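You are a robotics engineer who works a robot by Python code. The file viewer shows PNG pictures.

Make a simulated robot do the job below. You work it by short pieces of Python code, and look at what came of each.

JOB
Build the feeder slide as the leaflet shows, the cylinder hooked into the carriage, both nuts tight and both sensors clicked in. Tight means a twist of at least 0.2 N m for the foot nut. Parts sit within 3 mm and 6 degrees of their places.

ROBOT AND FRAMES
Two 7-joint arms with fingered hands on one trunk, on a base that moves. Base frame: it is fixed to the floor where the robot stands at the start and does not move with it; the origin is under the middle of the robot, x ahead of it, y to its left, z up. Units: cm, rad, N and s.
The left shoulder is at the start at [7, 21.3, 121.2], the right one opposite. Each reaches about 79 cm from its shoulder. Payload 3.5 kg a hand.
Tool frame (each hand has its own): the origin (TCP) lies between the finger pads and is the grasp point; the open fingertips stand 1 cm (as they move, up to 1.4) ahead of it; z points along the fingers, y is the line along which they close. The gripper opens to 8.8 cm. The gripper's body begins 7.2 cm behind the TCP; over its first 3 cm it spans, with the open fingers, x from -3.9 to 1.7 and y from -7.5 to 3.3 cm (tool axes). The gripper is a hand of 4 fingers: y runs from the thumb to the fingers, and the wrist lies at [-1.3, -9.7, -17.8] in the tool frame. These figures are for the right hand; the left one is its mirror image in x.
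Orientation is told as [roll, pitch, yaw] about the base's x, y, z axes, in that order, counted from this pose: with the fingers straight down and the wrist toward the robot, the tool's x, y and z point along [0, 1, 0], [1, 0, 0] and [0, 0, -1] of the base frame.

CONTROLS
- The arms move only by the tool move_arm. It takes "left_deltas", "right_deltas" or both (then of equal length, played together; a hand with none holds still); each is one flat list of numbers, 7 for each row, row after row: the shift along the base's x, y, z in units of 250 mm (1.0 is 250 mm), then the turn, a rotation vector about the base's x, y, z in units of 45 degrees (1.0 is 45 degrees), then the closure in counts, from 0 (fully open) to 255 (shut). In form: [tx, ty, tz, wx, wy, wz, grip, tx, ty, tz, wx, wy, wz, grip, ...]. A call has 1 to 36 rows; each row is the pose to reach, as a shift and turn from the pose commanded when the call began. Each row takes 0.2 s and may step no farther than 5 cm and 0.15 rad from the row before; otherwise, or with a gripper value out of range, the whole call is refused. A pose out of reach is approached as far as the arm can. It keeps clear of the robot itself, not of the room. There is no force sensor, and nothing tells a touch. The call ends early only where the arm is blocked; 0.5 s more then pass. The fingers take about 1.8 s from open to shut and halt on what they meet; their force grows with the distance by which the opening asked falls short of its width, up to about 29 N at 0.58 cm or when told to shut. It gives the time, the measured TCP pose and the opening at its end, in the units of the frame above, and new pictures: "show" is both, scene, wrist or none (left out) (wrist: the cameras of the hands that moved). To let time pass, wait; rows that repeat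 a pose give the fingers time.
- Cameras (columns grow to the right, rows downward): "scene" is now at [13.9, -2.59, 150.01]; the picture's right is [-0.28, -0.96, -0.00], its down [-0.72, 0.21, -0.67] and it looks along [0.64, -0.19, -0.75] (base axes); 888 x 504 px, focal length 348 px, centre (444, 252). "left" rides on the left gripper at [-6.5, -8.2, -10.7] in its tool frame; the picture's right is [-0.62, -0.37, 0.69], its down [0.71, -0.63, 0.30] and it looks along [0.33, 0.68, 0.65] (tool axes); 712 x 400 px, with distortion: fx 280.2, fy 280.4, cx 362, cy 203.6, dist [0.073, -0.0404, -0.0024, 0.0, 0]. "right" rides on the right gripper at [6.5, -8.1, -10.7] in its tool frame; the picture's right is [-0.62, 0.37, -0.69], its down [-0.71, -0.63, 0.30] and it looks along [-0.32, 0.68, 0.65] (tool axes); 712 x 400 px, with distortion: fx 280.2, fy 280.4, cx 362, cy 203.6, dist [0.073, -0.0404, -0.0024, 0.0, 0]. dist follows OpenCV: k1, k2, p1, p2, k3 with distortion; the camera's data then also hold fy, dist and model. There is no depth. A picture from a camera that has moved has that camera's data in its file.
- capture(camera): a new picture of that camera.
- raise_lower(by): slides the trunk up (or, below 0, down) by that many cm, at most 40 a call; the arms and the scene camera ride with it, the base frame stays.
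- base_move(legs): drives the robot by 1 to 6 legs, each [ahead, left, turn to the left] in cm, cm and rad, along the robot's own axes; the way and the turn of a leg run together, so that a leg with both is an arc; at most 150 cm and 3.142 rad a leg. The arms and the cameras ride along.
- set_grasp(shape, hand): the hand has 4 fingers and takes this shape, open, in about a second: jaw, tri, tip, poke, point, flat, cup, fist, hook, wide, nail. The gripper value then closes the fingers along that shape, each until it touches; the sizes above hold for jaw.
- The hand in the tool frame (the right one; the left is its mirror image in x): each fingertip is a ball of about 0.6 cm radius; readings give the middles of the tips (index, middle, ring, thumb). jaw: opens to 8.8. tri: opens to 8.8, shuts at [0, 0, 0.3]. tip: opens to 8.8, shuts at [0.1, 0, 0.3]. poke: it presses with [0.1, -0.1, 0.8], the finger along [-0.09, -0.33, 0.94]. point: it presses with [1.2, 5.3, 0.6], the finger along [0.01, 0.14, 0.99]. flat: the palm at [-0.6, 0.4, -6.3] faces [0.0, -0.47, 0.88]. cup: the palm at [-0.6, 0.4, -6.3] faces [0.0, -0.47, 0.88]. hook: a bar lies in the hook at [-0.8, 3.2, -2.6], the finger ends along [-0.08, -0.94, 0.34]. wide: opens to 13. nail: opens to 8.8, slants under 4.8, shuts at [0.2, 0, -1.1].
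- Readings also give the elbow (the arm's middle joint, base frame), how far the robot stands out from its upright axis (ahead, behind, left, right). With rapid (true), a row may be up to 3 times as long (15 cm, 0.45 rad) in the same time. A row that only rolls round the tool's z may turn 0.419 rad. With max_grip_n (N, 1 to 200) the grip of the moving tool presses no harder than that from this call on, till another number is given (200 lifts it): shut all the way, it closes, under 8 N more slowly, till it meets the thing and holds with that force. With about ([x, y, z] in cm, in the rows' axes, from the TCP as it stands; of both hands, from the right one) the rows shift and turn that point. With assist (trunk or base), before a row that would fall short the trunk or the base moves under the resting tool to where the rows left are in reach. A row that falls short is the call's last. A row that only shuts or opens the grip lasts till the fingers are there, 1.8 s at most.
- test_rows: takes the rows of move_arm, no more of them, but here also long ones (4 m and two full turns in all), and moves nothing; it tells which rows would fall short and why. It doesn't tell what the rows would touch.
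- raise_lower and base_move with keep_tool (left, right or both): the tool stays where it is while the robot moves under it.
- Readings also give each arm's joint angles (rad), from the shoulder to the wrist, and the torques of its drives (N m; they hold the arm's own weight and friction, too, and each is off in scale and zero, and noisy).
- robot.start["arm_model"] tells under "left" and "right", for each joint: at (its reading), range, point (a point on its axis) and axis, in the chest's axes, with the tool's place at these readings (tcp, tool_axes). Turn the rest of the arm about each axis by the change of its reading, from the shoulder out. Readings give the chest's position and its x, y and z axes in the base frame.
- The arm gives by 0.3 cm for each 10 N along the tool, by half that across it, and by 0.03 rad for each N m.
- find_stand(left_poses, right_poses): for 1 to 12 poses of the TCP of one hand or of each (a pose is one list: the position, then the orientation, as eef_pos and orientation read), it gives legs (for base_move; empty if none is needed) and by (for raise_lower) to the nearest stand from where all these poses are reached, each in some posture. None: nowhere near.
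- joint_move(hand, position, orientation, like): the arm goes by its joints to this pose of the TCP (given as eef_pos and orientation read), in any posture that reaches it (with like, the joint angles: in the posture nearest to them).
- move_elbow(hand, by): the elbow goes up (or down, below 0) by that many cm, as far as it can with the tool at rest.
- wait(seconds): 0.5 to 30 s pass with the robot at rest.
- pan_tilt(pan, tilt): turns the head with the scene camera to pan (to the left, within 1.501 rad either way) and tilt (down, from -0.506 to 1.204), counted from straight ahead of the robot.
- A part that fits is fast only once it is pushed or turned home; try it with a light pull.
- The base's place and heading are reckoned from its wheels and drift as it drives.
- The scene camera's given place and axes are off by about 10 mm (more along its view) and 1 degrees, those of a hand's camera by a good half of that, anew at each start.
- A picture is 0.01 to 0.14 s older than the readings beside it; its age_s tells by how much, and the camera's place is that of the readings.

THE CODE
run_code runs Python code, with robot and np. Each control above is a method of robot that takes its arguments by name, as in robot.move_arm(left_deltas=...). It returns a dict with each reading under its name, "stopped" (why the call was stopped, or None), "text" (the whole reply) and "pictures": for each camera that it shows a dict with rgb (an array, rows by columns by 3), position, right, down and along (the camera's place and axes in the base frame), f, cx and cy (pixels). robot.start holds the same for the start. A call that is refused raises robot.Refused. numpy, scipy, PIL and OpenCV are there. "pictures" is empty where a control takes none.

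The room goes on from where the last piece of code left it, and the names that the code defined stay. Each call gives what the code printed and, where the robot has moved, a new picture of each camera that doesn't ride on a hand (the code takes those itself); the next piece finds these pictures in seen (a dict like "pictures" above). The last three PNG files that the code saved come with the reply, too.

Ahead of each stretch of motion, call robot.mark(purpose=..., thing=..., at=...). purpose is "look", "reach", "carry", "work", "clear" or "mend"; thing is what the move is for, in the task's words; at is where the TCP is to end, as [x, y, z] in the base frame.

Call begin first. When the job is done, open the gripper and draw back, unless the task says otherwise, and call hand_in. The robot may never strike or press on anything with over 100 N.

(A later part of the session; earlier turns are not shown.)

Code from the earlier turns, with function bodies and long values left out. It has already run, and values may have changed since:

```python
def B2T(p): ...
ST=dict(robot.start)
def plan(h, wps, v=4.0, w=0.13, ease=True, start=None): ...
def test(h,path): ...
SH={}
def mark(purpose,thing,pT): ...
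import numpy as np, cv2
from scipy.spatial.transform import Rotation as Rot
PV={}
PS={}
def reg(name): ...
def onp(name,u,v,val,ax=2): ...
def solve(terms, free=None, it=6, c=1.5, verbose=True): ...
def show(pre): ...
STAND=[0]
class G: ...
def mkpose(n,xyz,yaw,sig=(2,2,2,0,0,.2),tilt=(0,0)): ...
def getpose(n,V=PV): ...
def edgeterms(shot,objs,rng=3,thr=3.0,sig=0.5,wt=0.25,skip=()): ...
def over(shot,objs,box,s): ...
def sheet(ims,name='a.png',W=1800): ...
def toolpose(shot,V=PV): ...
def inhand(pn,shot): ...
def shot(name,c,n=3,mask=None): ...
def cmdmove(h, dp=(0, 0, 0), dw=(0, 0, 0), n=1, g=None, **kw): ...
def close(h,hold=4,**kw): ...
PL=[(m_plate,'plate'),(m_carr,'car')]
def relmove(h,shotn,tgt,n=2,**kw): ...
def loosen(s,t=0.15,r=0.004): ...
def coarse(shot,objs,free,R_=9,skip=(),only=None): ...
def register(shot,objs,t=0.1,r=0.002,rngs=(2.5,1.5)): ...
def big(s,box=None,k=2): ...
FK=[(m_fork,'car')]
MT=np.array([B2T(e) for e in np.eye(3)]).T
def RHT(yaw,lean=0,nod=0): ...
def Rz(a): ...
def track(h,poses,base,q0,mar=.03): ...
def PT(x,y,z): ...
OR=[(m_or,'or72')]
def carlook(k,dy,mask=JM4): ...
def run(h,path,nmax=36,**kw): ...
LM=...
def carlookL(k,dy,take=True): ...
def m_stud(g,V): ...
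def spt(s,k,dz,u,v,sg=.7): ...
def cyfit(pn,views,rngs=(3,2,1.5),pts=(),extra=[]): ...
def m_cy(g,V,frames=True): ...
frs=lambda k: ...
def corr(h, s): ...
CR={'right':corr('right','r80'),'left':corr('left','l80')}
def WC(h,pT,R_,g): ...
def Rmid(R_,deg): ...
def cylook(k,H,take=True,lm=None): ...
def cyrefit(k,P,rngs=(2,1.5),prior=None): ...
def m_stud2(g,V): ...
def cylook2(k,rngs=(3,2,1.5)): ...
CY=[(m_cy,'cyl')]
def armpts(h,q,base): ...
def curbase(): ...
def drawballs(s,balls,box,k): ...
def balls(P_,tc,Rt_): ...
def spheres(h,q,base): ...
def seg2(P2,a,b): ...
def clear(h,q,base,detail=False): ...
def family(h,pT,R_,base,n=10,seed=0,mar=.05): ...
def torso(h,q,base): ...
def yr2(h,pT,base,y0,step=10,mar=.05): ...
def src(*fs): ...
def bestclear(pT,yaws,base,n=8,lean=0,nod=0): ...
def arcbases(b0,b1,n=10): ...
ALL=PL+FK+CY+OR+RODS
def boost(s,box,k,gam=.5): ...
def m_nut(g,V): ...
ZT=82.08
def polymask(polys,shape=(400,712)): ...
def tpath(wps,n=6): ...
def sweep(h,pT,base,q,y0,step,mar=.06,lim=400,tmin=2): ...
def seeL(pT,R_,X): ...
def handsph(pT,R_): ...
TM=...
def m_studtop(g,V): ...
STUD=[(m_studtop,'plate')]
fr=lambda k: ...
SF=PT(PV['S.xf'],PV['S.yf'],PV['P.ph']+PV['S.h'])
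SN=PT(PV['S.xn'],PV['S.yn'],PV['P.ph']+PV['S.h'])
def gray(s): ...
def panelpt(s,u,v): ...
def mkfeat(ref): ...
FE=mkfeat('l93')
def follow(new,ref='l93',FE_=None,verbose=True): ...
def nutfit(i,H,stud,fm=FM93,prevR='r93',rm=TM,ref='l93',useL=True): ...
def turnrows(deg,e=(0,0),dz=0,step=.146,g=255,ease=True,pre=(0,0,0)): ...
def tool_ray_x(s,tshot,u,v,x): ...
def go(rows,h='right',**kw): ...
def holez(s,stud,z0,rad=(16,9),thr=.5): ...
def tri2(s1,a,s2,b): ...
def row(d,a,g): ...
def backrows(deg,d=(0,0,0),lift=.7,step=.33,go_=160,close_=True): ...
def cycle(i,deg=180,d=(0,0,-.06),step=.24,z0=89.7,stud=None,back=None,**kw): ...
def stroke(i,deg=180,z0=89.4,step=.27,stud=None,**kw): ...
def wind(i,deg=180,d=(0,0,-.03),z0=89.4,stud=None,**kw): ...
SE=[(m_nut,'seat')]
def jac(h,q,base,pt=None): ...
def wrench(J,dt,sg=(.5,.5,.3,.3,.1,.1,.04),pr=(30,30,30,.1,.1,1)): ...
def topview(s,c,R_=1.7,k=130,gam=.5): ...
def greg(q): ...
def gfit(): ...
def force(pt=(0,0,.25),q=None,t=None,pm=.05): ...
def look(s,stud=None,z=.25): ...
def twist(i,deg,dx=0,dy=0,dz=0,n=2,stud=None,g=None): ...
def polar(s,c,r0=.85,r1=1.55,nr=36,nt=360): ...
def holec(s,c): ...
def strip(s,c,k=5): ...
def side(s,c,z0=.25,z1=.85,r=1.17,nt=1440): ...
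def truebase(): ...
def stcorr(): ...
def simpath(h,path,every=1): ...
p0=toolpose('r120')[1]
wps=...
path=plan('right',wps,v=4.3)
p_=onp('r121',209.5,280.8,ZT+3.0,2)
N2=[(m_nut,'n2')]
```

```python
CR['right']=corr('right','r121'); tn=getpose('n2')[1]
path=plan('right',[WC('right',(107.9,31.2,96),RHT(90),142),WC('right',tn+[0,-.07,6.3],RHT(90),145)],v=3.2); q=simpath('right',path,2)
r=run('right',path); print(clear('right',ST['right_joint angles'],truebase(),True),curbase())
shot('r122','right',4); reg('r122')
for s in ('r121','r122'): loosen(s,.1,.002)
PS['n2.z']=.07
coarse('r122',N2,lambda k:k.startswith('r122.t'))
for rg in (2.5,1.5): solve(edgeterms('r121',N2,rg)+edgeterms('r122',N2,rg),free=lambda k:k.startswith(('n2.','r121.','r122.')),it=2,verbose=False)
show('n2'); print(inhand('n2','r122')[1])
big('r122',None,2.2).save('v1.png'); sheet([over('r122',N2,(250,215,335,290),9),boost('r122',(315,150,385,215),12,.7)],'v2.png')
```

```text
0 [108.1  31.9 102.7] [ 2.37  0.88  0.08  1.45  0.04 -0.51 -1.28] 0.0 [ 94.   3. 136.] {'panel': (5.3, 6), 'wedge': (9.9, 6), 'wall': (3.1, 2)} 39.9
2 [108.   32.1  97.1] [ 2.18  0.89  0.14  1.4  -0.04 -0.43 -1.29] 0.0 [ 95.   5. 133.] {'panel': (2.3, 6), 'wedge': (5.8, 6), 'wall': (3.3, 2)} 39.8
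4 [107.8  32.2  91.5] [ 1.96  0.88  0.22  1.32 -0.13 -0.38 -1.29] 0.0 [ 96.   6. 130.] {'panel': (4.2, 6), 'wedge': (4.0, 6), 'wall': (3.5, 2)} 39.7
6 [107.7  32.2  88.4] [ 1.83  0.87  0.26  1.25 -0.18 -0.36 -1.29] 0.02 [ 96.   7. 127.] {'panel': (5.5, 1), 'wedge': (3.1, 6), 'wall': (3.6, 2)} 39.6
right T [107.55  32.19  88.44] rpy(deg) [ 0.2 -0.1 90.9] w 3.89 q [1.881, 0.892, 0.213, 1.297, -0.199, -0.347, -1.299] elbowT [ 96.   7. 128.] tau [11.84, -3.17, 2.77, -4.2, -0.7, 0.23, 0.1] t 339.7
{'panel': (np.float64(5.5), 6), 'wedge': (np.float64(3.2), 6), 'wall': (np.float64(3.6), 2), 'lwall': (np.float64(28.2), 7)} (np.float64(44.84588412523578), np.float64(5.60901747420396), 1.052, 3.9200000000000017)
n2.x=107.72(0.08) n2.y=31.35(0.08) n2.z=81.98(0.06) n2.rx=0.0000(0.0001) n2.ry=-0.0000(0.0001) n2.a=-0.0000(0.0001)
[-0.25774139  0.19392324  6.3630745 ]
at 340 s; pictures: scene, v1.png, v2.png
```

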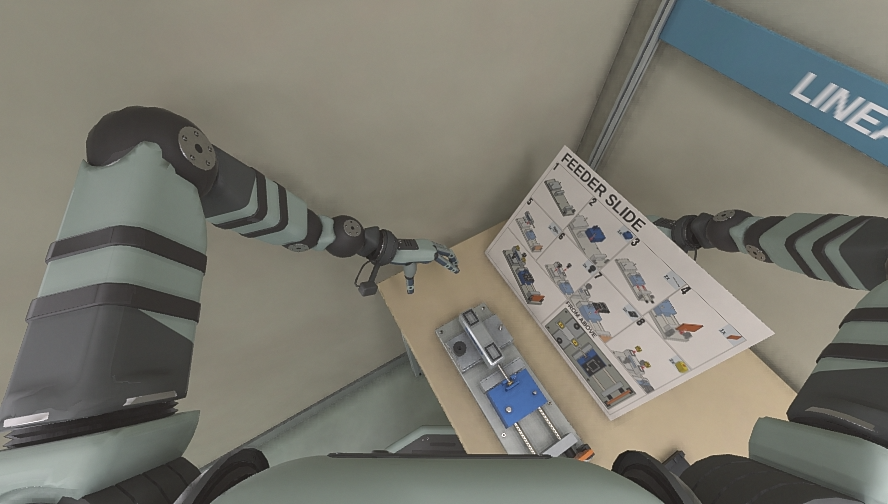

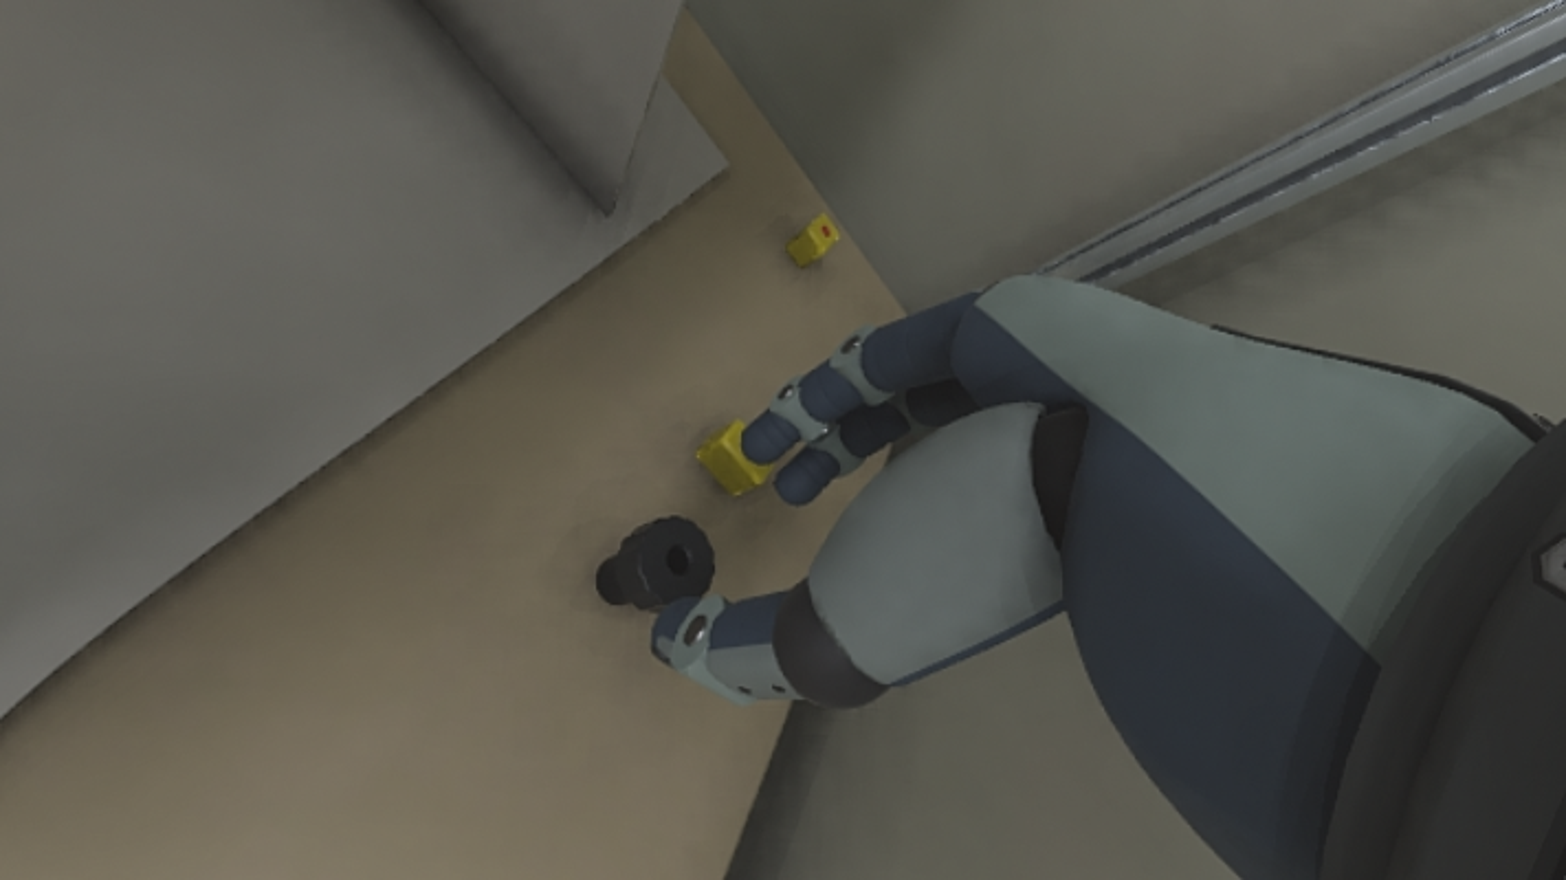

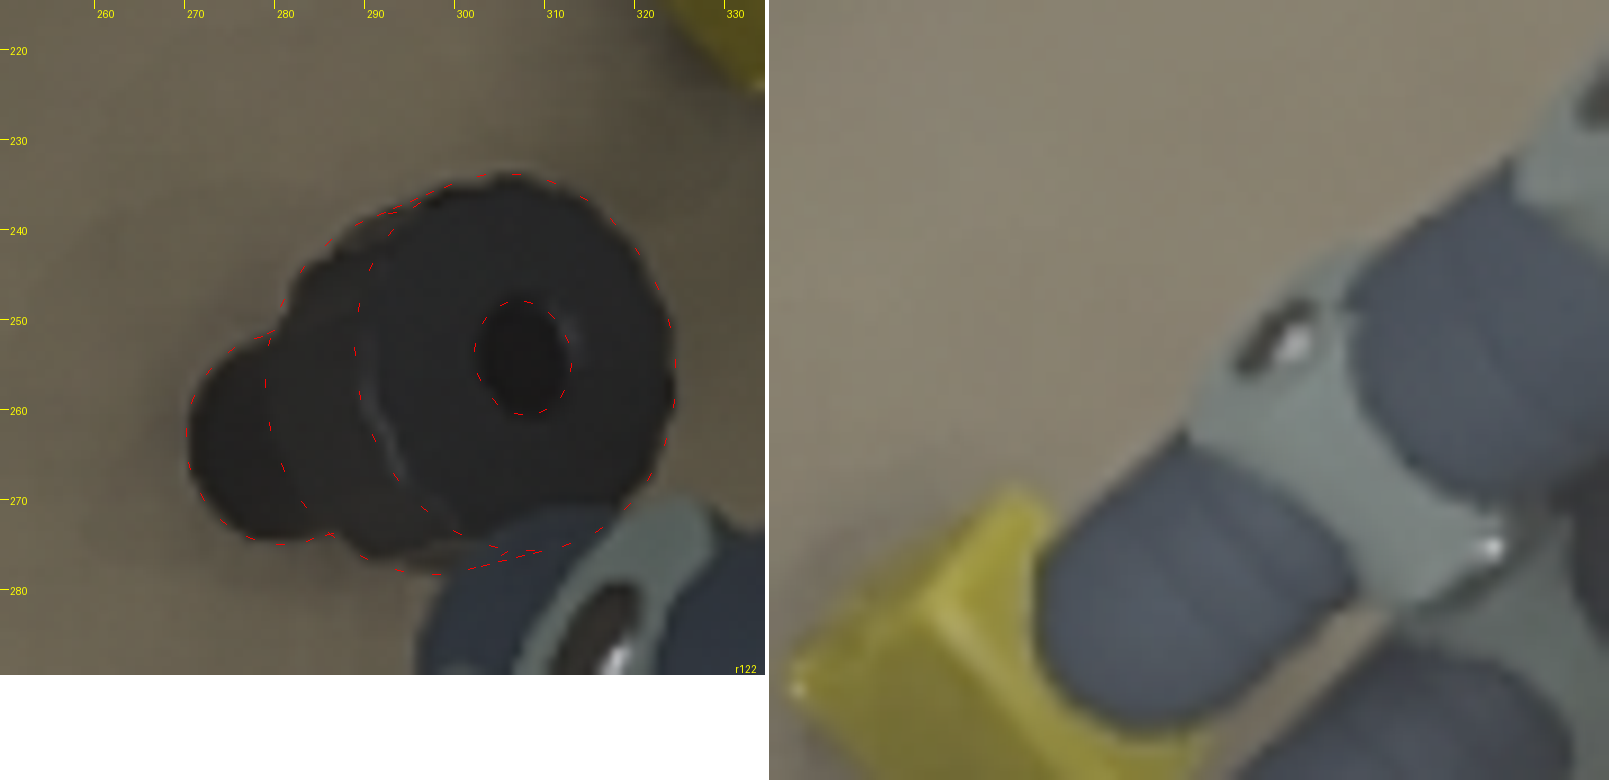

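```python
Rn,tn=getpose('n2'); Rt,ot=toolpose('r122')
relmove('right','r122',(tn+[0,0,2.8]-.03*Rt[:,1],RHT(90)),n=3,g=152)
shot('r123','right',3); register('r123',N2,.2,.002); H=inhand('n2','r123')[1]; print(H,clear('right',ST['right_joint angles'],truebase(),True))
if abs(H[0])<.17 and abs(H[1])<.2 and abs(H[2]-2.78)<.2:
    close('right',hold=2,max_grip_n=12); shot('r124','right',3); reg('r124')
    sheet([over('r123',N2,(280,180,400,300),6),boost('r124',(280,180,400,300),6)],'v1.png')
else: over('r123',N2,(280,180,400,300),6).save('v1.png')
```

```text
right T [107.75  32.22  84.9 ] rpy(deg) [-0.1  0.3 90.8] w 3.52 q [1.716, 0.859, 0.274, 1.185, -0.262, -0.339, -1.276] elbowT [ 96.   8. 125.] tau [12.03, -1.81, 2.49, -4.15, -0.68, 0.12, 0.11] t 340.8
r123 shift [0. 0.] [-0.04 -0.04  0.05] [-0. -0.  0.]
[-0.04590617  0.0846826   2.8341968 ] {'panel': (np.float64(4.0), 1), 'wedge': (np.float64(2.5), 6), 'wall': (np.float64(3.5), 2), 'lwall': (np.float64(28.1), 7)}
right T [107.75  32.24  84.86] rpy(deg) [-0.1  0.3 90.8] w 1.94 q [1.714, 0.857, 0.276, 1.183, -0.262, -0.339, -1.276] elbowT [ 96.   8. 125.] tau [12.33, -1.65, 2.06, -3.71, -0.65, 0.19, 0.04] t 342.7
[[0.68, 1.44, 0.32], [-0.7, 1.46, 0.29], [-2.09, -0.55, -5.19], [0.0, -1.58, 0.23]] None
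at 343 s; pictures: scene, v1.png
```

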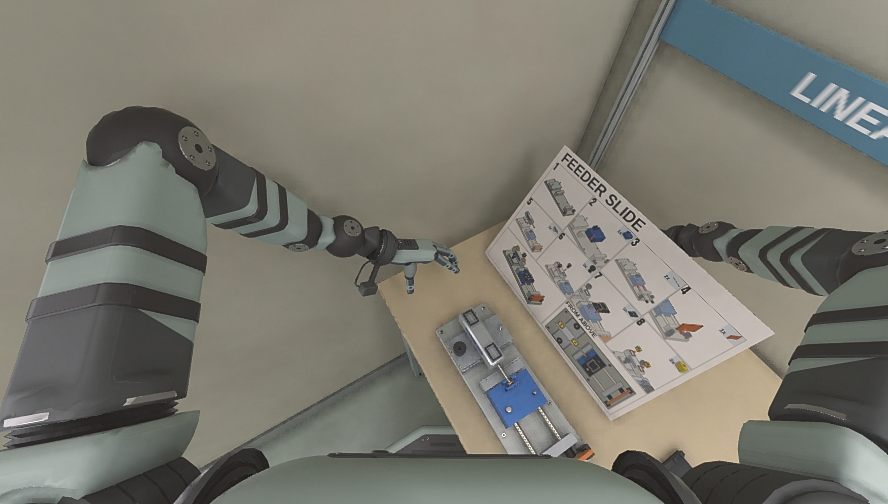

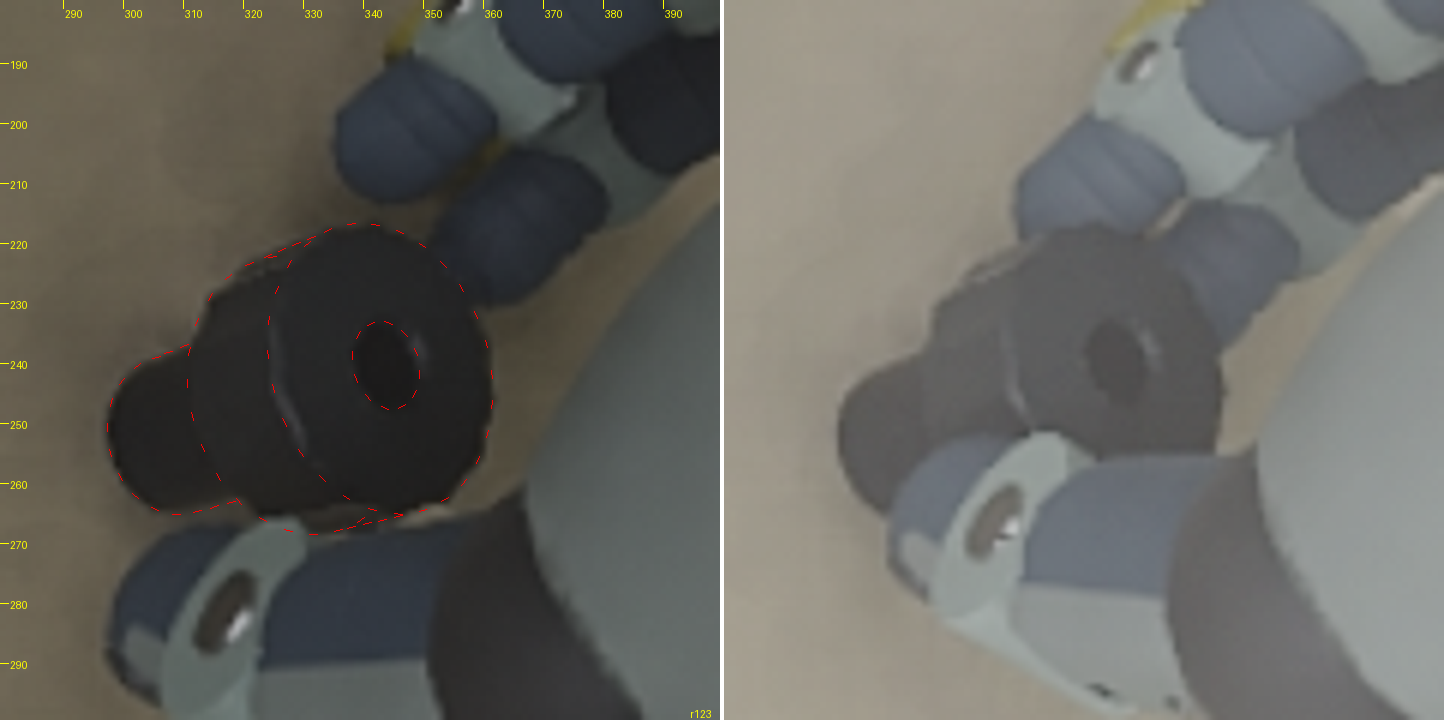

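```python
mark('carry','second thumb nut',SF+[0,0,1.4])
p0=toolpose('r123')[1]; CR['right']=corr('right','r123'); w1=[WC('right',p0+[0,0,2],RHT(90),255),WC('right',(107.9,31.2,96),RHT(90),255),WC('right',(107.7,31,106),RHT(91),255),WC('right',(104,31,114),RHT(94),255)]
CR['right']=stcorr(); w2=[WC('right',(95,31.5,116),RHT(108),255),WC('right',(84,32,110),RHT(148),255),WC('right',(76,31.8,100.5),RHT(200),255),WC('right',SF+[0.05,0,2.78+1.3],RHT(246),255)]
path=plan('right',w1+w2,v=4.2,w=.135); print(len(path)); q=simpath('right',path,2); t=test('right',path)
if 'every row' in t['text'] and len(path)<=36:
    r=run('right',path)
    shot('r125','right',4,mask=TM); shot('l125','left',4,mask=LM); print(ST['right_fingertips'])
    big('r125',None,2.2).save('v1.png'); big('l125',None,2.2).save('v3.png')
```

```text
29
0 [107.8  32.2  87.1] [ 1.78  0.85  0.26  1.21 -0.23 -0.35 -1.26] 0.0 [ 96.   8. 126.] {'panel': (4.8, 1), 'wedge': (2.9, 6), 'wall': (3.5, 2)} 39.7
2 [108.   32.2  95.4] [ 2.11  0.88  0.14  1.37 -0.09 -0.41 -1.28] 0.0 [ 95.   6. 132.] {'panel': (2.5, 6), 'wedge': (5.1, 6), 'wall': (3.3, 2)} 39.9
4 [107.9  32.  103.7] [ 2.4   0.86  0.05  1.45  0.02 -0.52 -1.26] 0.0 [ 94.   3. 137.] {'panel': (6.1, 6), 'wedge': (10.6, 6), 'wall': (3.3, 2)} 39.8
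6 [105.8  31.9 112.1] [ 2.65  0.79 -0.    1.53  0.12 -0.64 -1.23] 0.0 [ 91.   1. 142.] {'panel': (8.6, 7), 'wedge': (12.8, 7), 'wall': (5.0, 2)} 38.0
8 [ 98.9  32.1 115.7] [ 2.82  0.74 -0.    1.72  0.14 -0.67 -1.25] 0.0 [ 89.  -0. 145.] {'panel': (7.5, 7), 'wedge': (11.9, 7), 'wall': (10.3, 2)} 32.8
10 [ 92.2  32.3 115.7] [ 2.85  0.71  0.04  1.86  0.1  -0.7  -1.33] 0.0 [ 88.  -0. 146.] {'panel': (7.9, 7), 'wedge': (11.6, 7), 'wall': (14.9, 2)} 28.7
12 [ 87.8  32.5 113.4] [ 2.77  0.68  0.09  1.91  0.02 -0.74 -1.48] 0.0 [ 88.   2. 145.] {'panel': (7.7, 7), 'wedge': (10.0, 7), 'wall': (17.4, 2)} 27.3
14 [ 84.4  32.6 110.4] [ 2.65  0.62  0.13  1.92 -0.05 -0.79 -1.65] 0.0 [ 89.   5. 145.] {'panel': (8.2, 7), 'wedge': (9.0, 7), 'wall': (19.4, 2)} 27.0
16 [ 81.5  32.6 107.8] [ 2.53  0.54  0.18  1.91 -0.11 -0.84 -1.81] 0.0 [ 88.   9. 144.] {'panel': (9.0, 7), 'wedge': (9.4, 7), 'wall': (21.2, 1)} 26.1
18 [ 78.9  32.5 105. ] [ 2.42  0.43  0.21  1.88 -0.16 -0.9  -1.99] 0.0 [ 87.  13. 143.] {'panel': (9.6, 7), 'wedge': (10.7, 7), 'wall': (23.0, 1)} 23.6
20 [ 76.9  32.4 102.1] [ 2.32  0.29  0.22  1.84 -0.19 -0.95 -2.16] 0.0 [ 85.  17. 142.] {'panel': (9.0, 6), 'wedge': (10.0, 6), 'wall': (25.3, 1)} 21.5
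22 [75.4 32.2 99.3] [ 2.23  0.15  0.21  1.78 -0.22 -0.99 -2.34] 0.0 [ 83.  21. 141.] {'panel': (8.1, 6), 'wedge': (8.5, 6), 'wall': (27.8, 1)} 20.0
24 [74.1 32.1 96.5] [ 2.16 -0.01  0.18  1.73 -0.23 -1.02 -2.53] 0.0 [ 79.  24. 139.] {'panel': (7.6, 6), 'wedge': (8.1, 6), 'wall': (29.1, 6)} 18.9
26 [73.1 32.  93.8] [ 2.1  -0.17  0.14  1.67 -0.25 -1.03 -2.71] 0.0 [ 75.  27. 137.] {'panel': (7.5, 6), 'wedge': (9.0, 6), 'wall': (30.6, 6)} 18.4
28 [72.8 31.9 92.3] [ 2.06 -0.26  0.1   1.65 -0.25 -1.03 -2.81] 0.01 [ 73.  28. 136.] {'panel': (7.6, 6), 'wedge': (10.0, 6), 'wall': (31.6, 6)} 18.1
every row is in reach
right fingertips at the last pose, as now bent (base frame): [[78.9, 4.2, 92.0], [77.8, 5.0, 92.0], [78.3, 7.5, 97.5], [80.5, 6.8, 92.1]]
right T [72.9  32.16 92.22] rpy(deg) [  -0.1   -0.3 -113.4] w 1.97 q [2.086, -0.246, 0.106, 1.695, -0.225, -1.005, -2.838] elbowT [ 73.  28. 137.] tau [13.1, 1.69, 0.13, -2.59, -0.1, -0.3, 0.02] t 349.4
[[0.83, 1.42, 0.33], [-0.85, 1.54, 0.25], [-2.09, -0.29, -5.55], [0.02, -1.48, 0.21]]
at 349 s; pictures: scene, v1.png, v3.png
```

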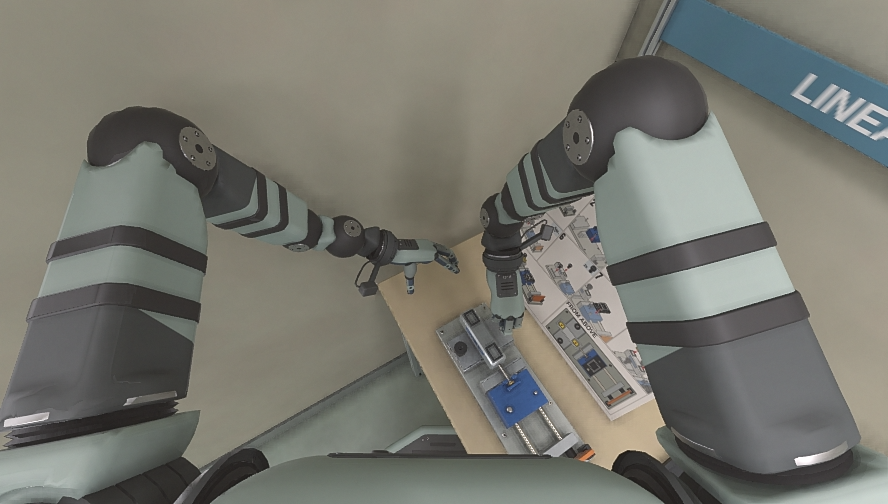

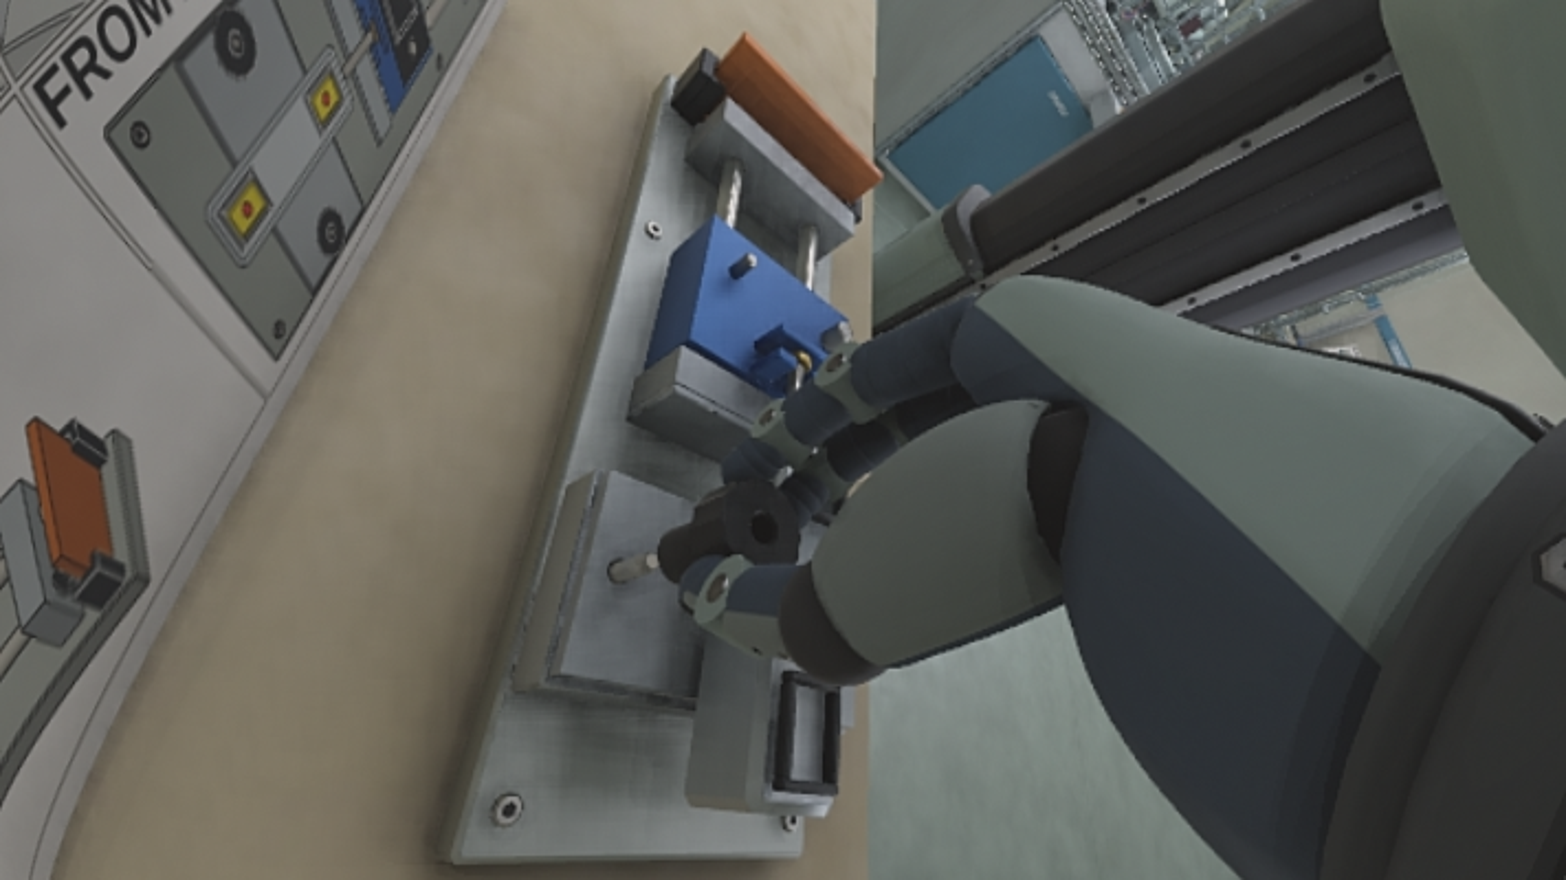

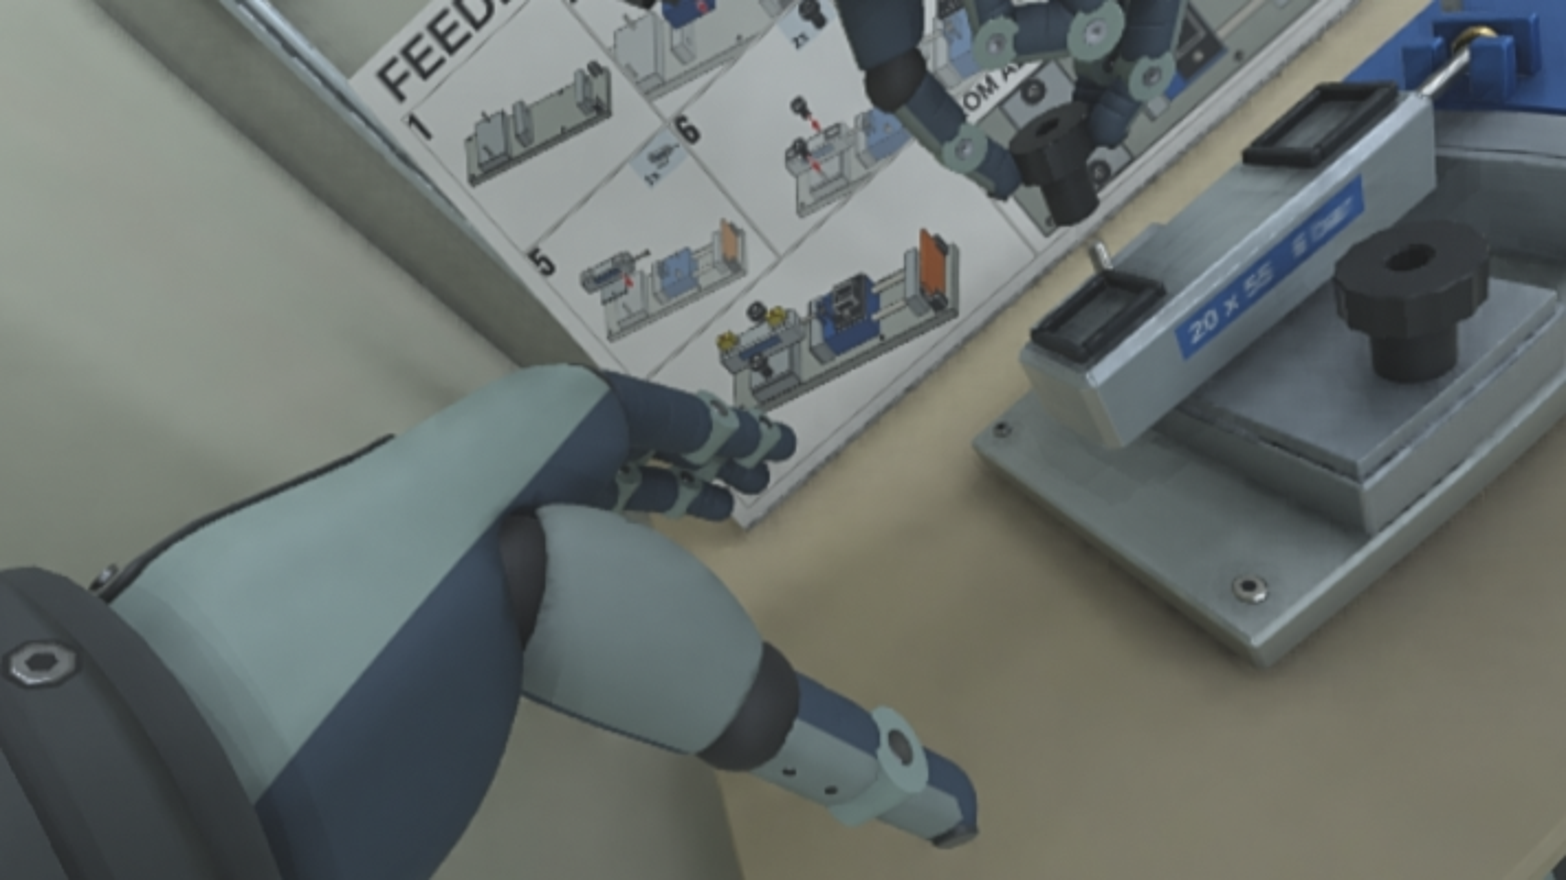

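```python
def gray(s):
    a=np.log(SH[s]['rgb'].astype(np.float32).mean(2)+8); a=a-cv2.GaussianBlur(a,(0,0),6); return np.clip(128+a*160,0,255).astype(np.uint8)
FE=np.r_[FE,[panelpt('l93',*uv) for uv in ((335,155),(421,118),(275,35),(220,72))],[onp('l93',493,122,89.9,2),onp('l93',527,131,89.9,2),onp('l93',505,200,87.3,2)]]
FM125=[[(380,0),(395,45),(420,65),(440,85),(458,93),(464,80),(458,68),(440,52),(422,30),(420,0)],[(440,0),(445,28),(490,35),(493,50),(497,66),(512,64),(533,45),(540,0)]]
SH['l125']['mask']=LM+FM125
follow('l125'); follow('l121'); print(holez('l121',SN,89.45),holez('l125',SN,89.45))
register('r125',PL+CY+FK+OR,.15,.003)
HN=(np.eye(3)@Rot.from_euler('x',np.pi).as_matrix(),np.array([-.07,.05,2.8]))
O=nutfit(125,HN,SF,prevR='r125')
sheet([over('l125',O+CY+STUD,(440,35,530,135),9),over('r125',O+CY+STUD,(260,200,380,300),8),over('r125',O+ALL+STUD,(190,0,420,400),2.4)],'v1.png')
```

```text
l125 follow n 16 res 0.17 1.45
l121 follow n 19 res 0.12 0.79
(np.float64(89.435), array([ 1.97, -0.1 ]), array([643.52, 118.26])) (np.float64(89.435), array([ 1.64, -0.09]), array([641.12, 116.98]))
r125 shift [-3.5  0.5] [-0.2  -0.03  0.16] [-0.0026 -0.     -0.0018]
l125 follow n 16 res 0.17 1.45
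base-stud [0.018 0.172 1.528] axis [-0.012 -0.011  1.   ] in hand [-0.04  0.01  2.62] tcp-stud [0.08 0.19 4.15]
at 349 s; pictures: v1.png
```

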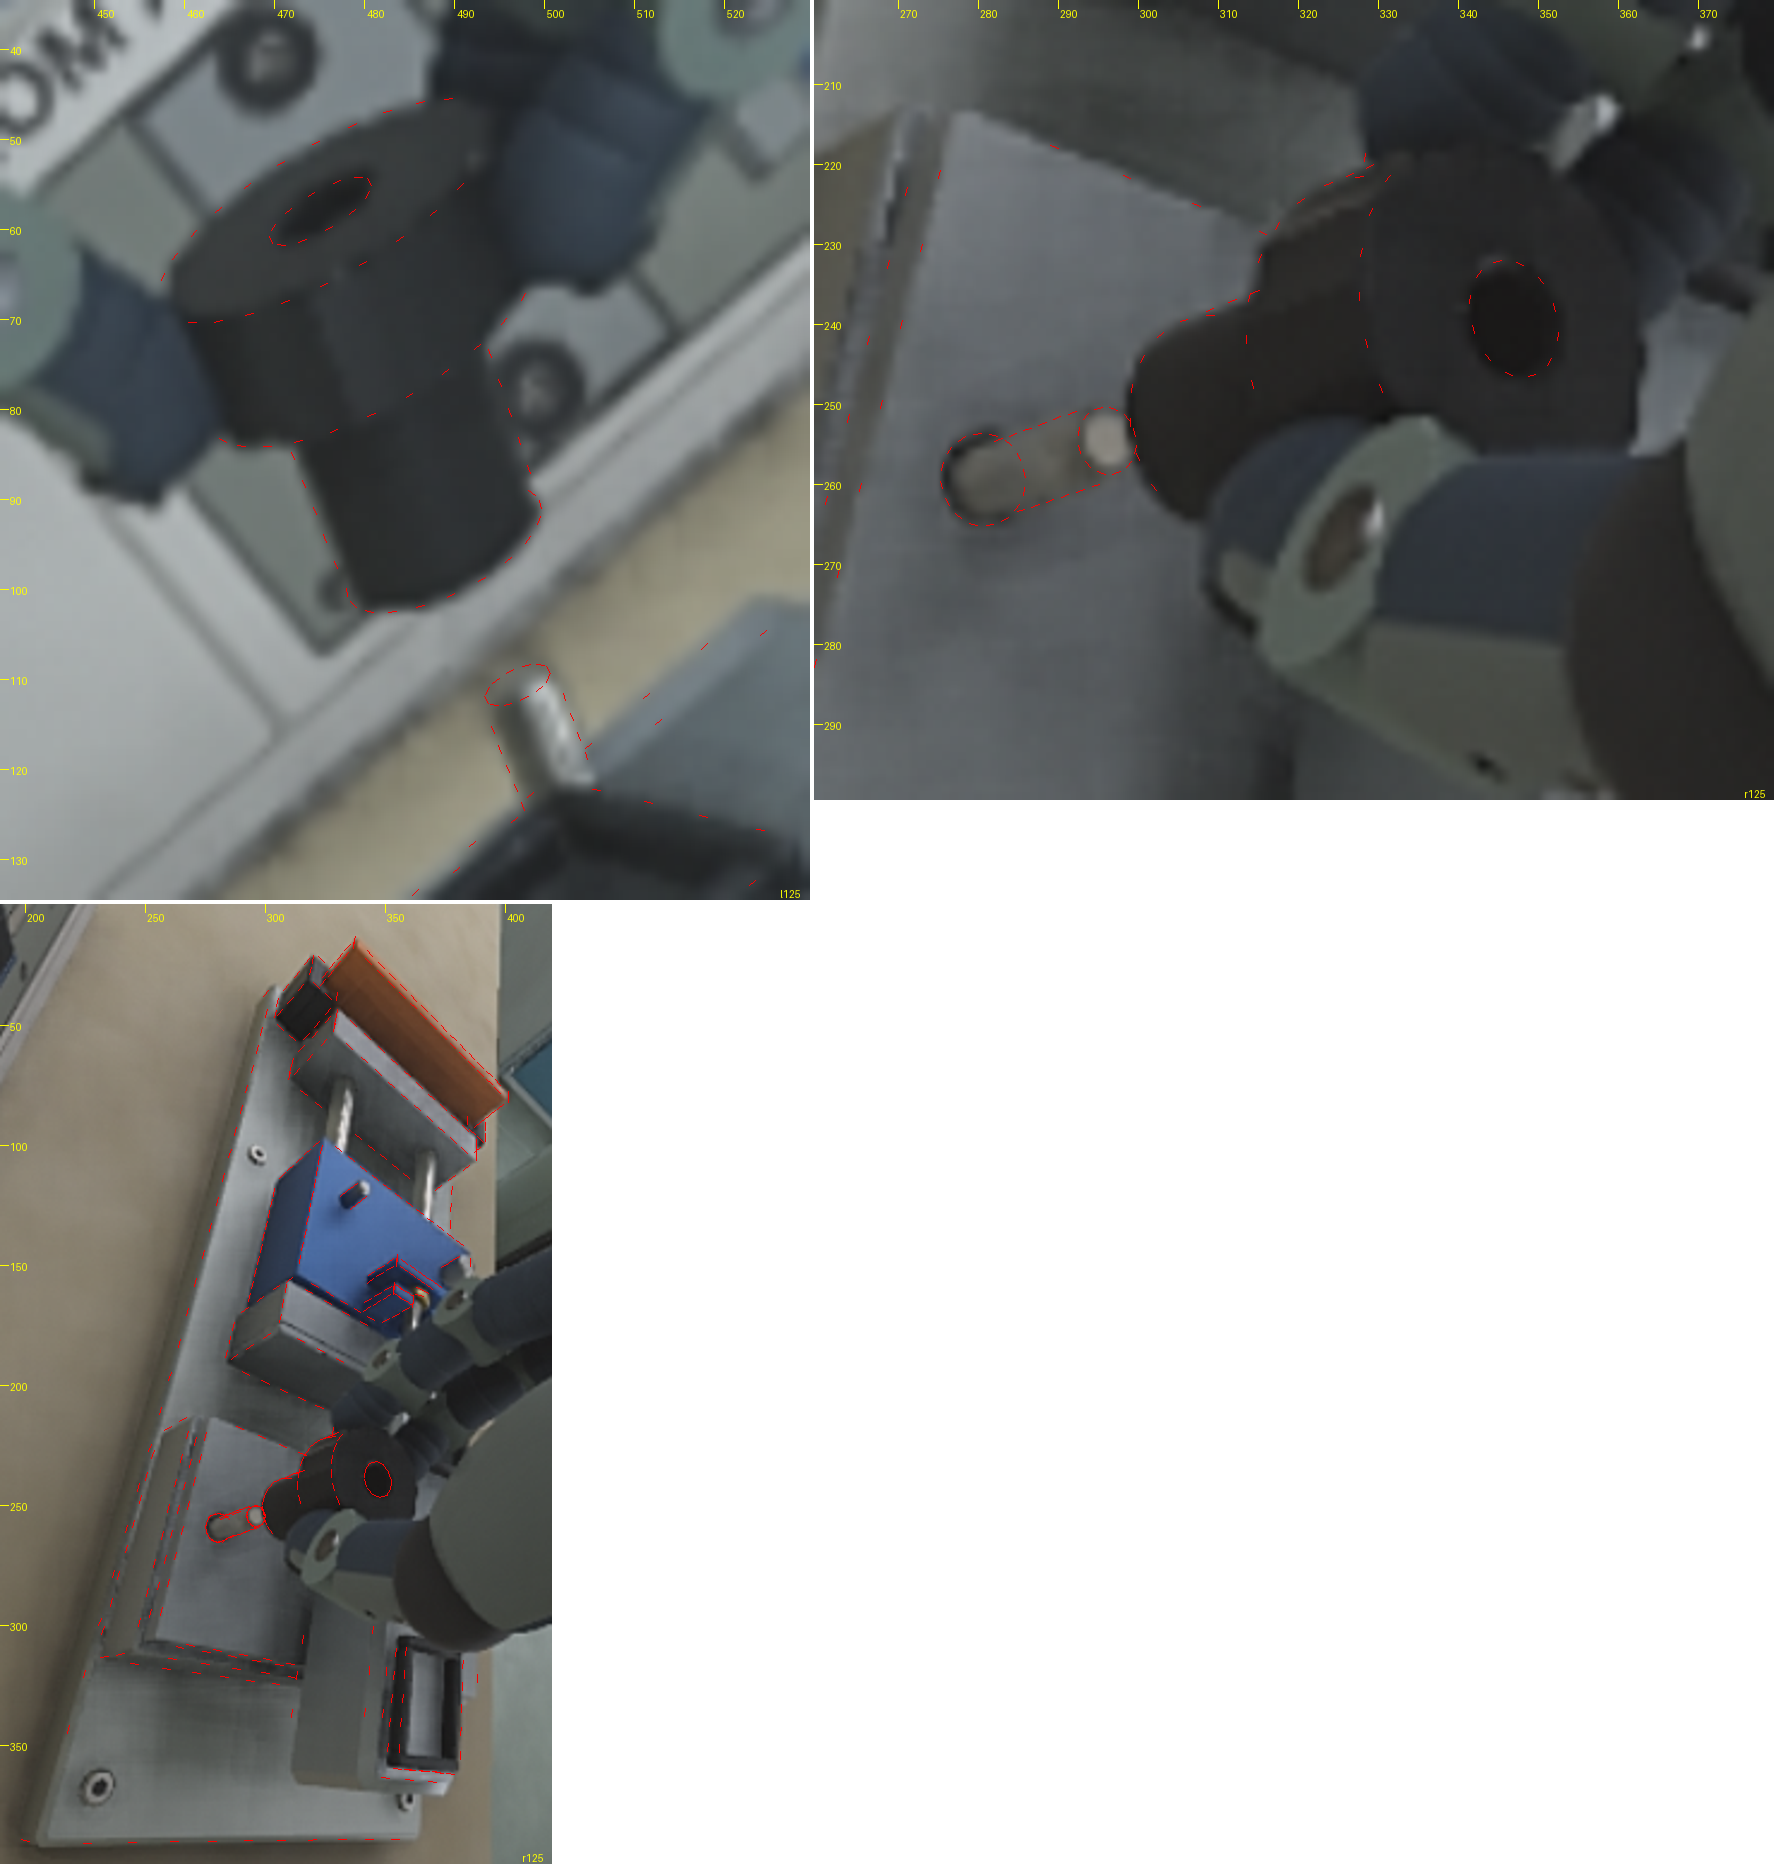

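```python
HN=inhand('n125','r125'); tn=getpose('n125')[1]
cmdmove('right',SF+[0,0,.27]-tn,n=2)
sh=lambda dx,dy:[[(x+dx,y+dy) for x,y in p] for p in FM125]
O=nutfit(126,HN,SF,fm=sh(6,13),prevR='r125'); e=getpose('n126')[1]-SF
ims=[over('l126',O+CY+STUD,(440,45,530,145),8),over('r126',O+CY+STUD,(260,200,380,300),8)]
if np.hypot(*e[:2])<.12:
    cmdmove('right',(-e[0],-e[1],-.6-e[2]),n=3)
    O=nutfit(127,HN,SF,fm=sh(10,23),prevR='r126'); print(ST['right_fingertips']); force((0,0,2.7))
    ims+=[over('l127',O+CY+STUD,(440,45,530,145),8),over('r127',O+CY+STUD,(260,200,380,300),8)]
sheet(ims,'v1.png')
```

```text
right T [73.02 31.85 91.05] rpy(deg) [  -0.2   -0.4 -113.6] w 1.97 q [2.051, -0.251, 0.096, 1.682, -0.223, -0.984, -2.843] elbowT [ 73.  28. 136.] tau [13.94, 0.74, 0.02, -2.72, -0.02, -0.29, 0.05] t 350.1
l126 follow n 16 res 0.07 1.12
base-stud [ 0.098 -0.071  0.362] axis [-0.028 -0.019  0.999] in hand [-0.04  0.01  2.67] tcp-stud [ 0.15 -0.06  3.03]
at 350 s; pictures: scene, v1.png
```

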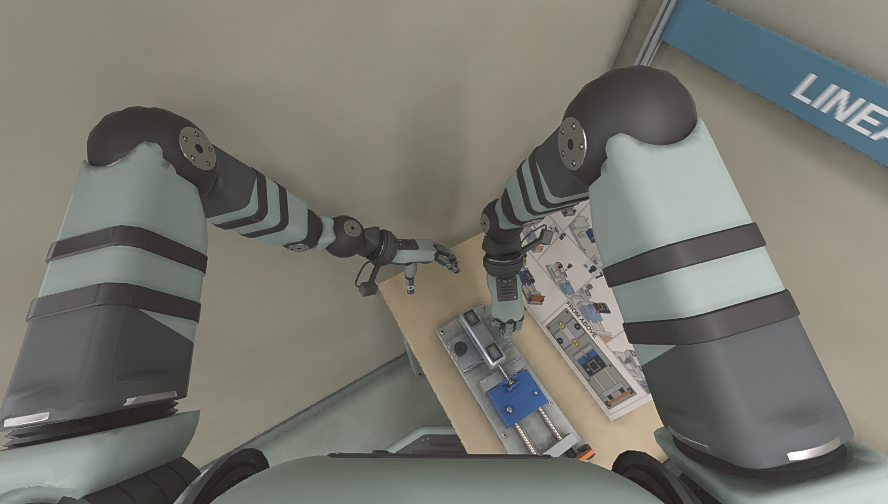

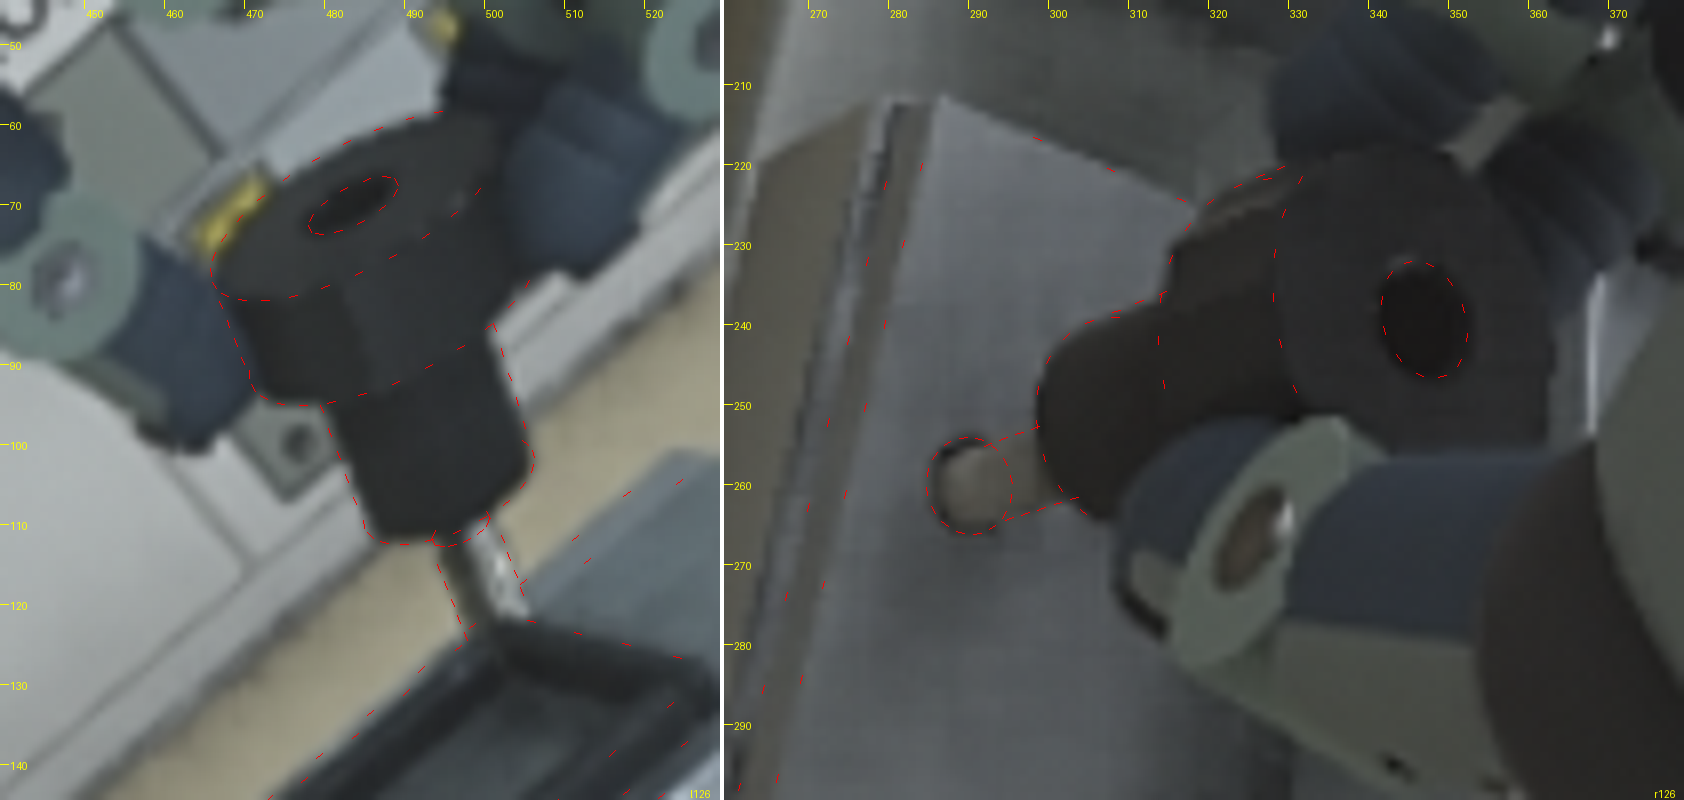

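```python
d=np.array([-.08,.06,0]); go(row(d+[0,0,-.15],0,255)+row(d+[0,0,-.5],0,255)+row(d+[0,0,-.9],0,255))
O=nutfit(127,HN,SF,fm=sh(10,23),prevR='r126'); print(ST['right_fingertips']); force((0,0,2.7))
sheet([over('l127',O+CY+STUD,(440,45,530,145),8),over('r127',O+CY+STUD,(260,200,380,300),8)],'v1.png')
```

```text
right T [72.89 31.96 90.24] rpy(deg) [  -0.1   -0.3 -113.5] w 1.97 q [2.023, -0.257, 0.091, 1.663, -0.222, -0.976, -2.843] elbowT [ 73.  29. 135.] tau [13.34, 0.82, 0.33, -1.95, -0.03, -0.33, 0.11] t 351.2
l127 follow n 15 res 0.14 1.25
base-stud [ 0.053 -0.001 -0.555] axis [-0.017 -0.023  1.   ] in hand [-0.05  0.02  2.65] tcp-stud [0.12 0.01 2.09]
[[0.83, 1.42, 0.33], [-0.85, 1.54, 0.25], [-2.09, -0.29, -5.55], [0.02, -1.48, 0.21]]
dtau [-0.2  -0.28  1.03  0.5   0.03 -0.02  0.06] wrench [-0.52  0.76  0.79  0.01  0.02  0.09] sd [0.36 0.65 1.2  0.1  0.05 0.06]
at 351 s; pictures: scene, v1.png
```

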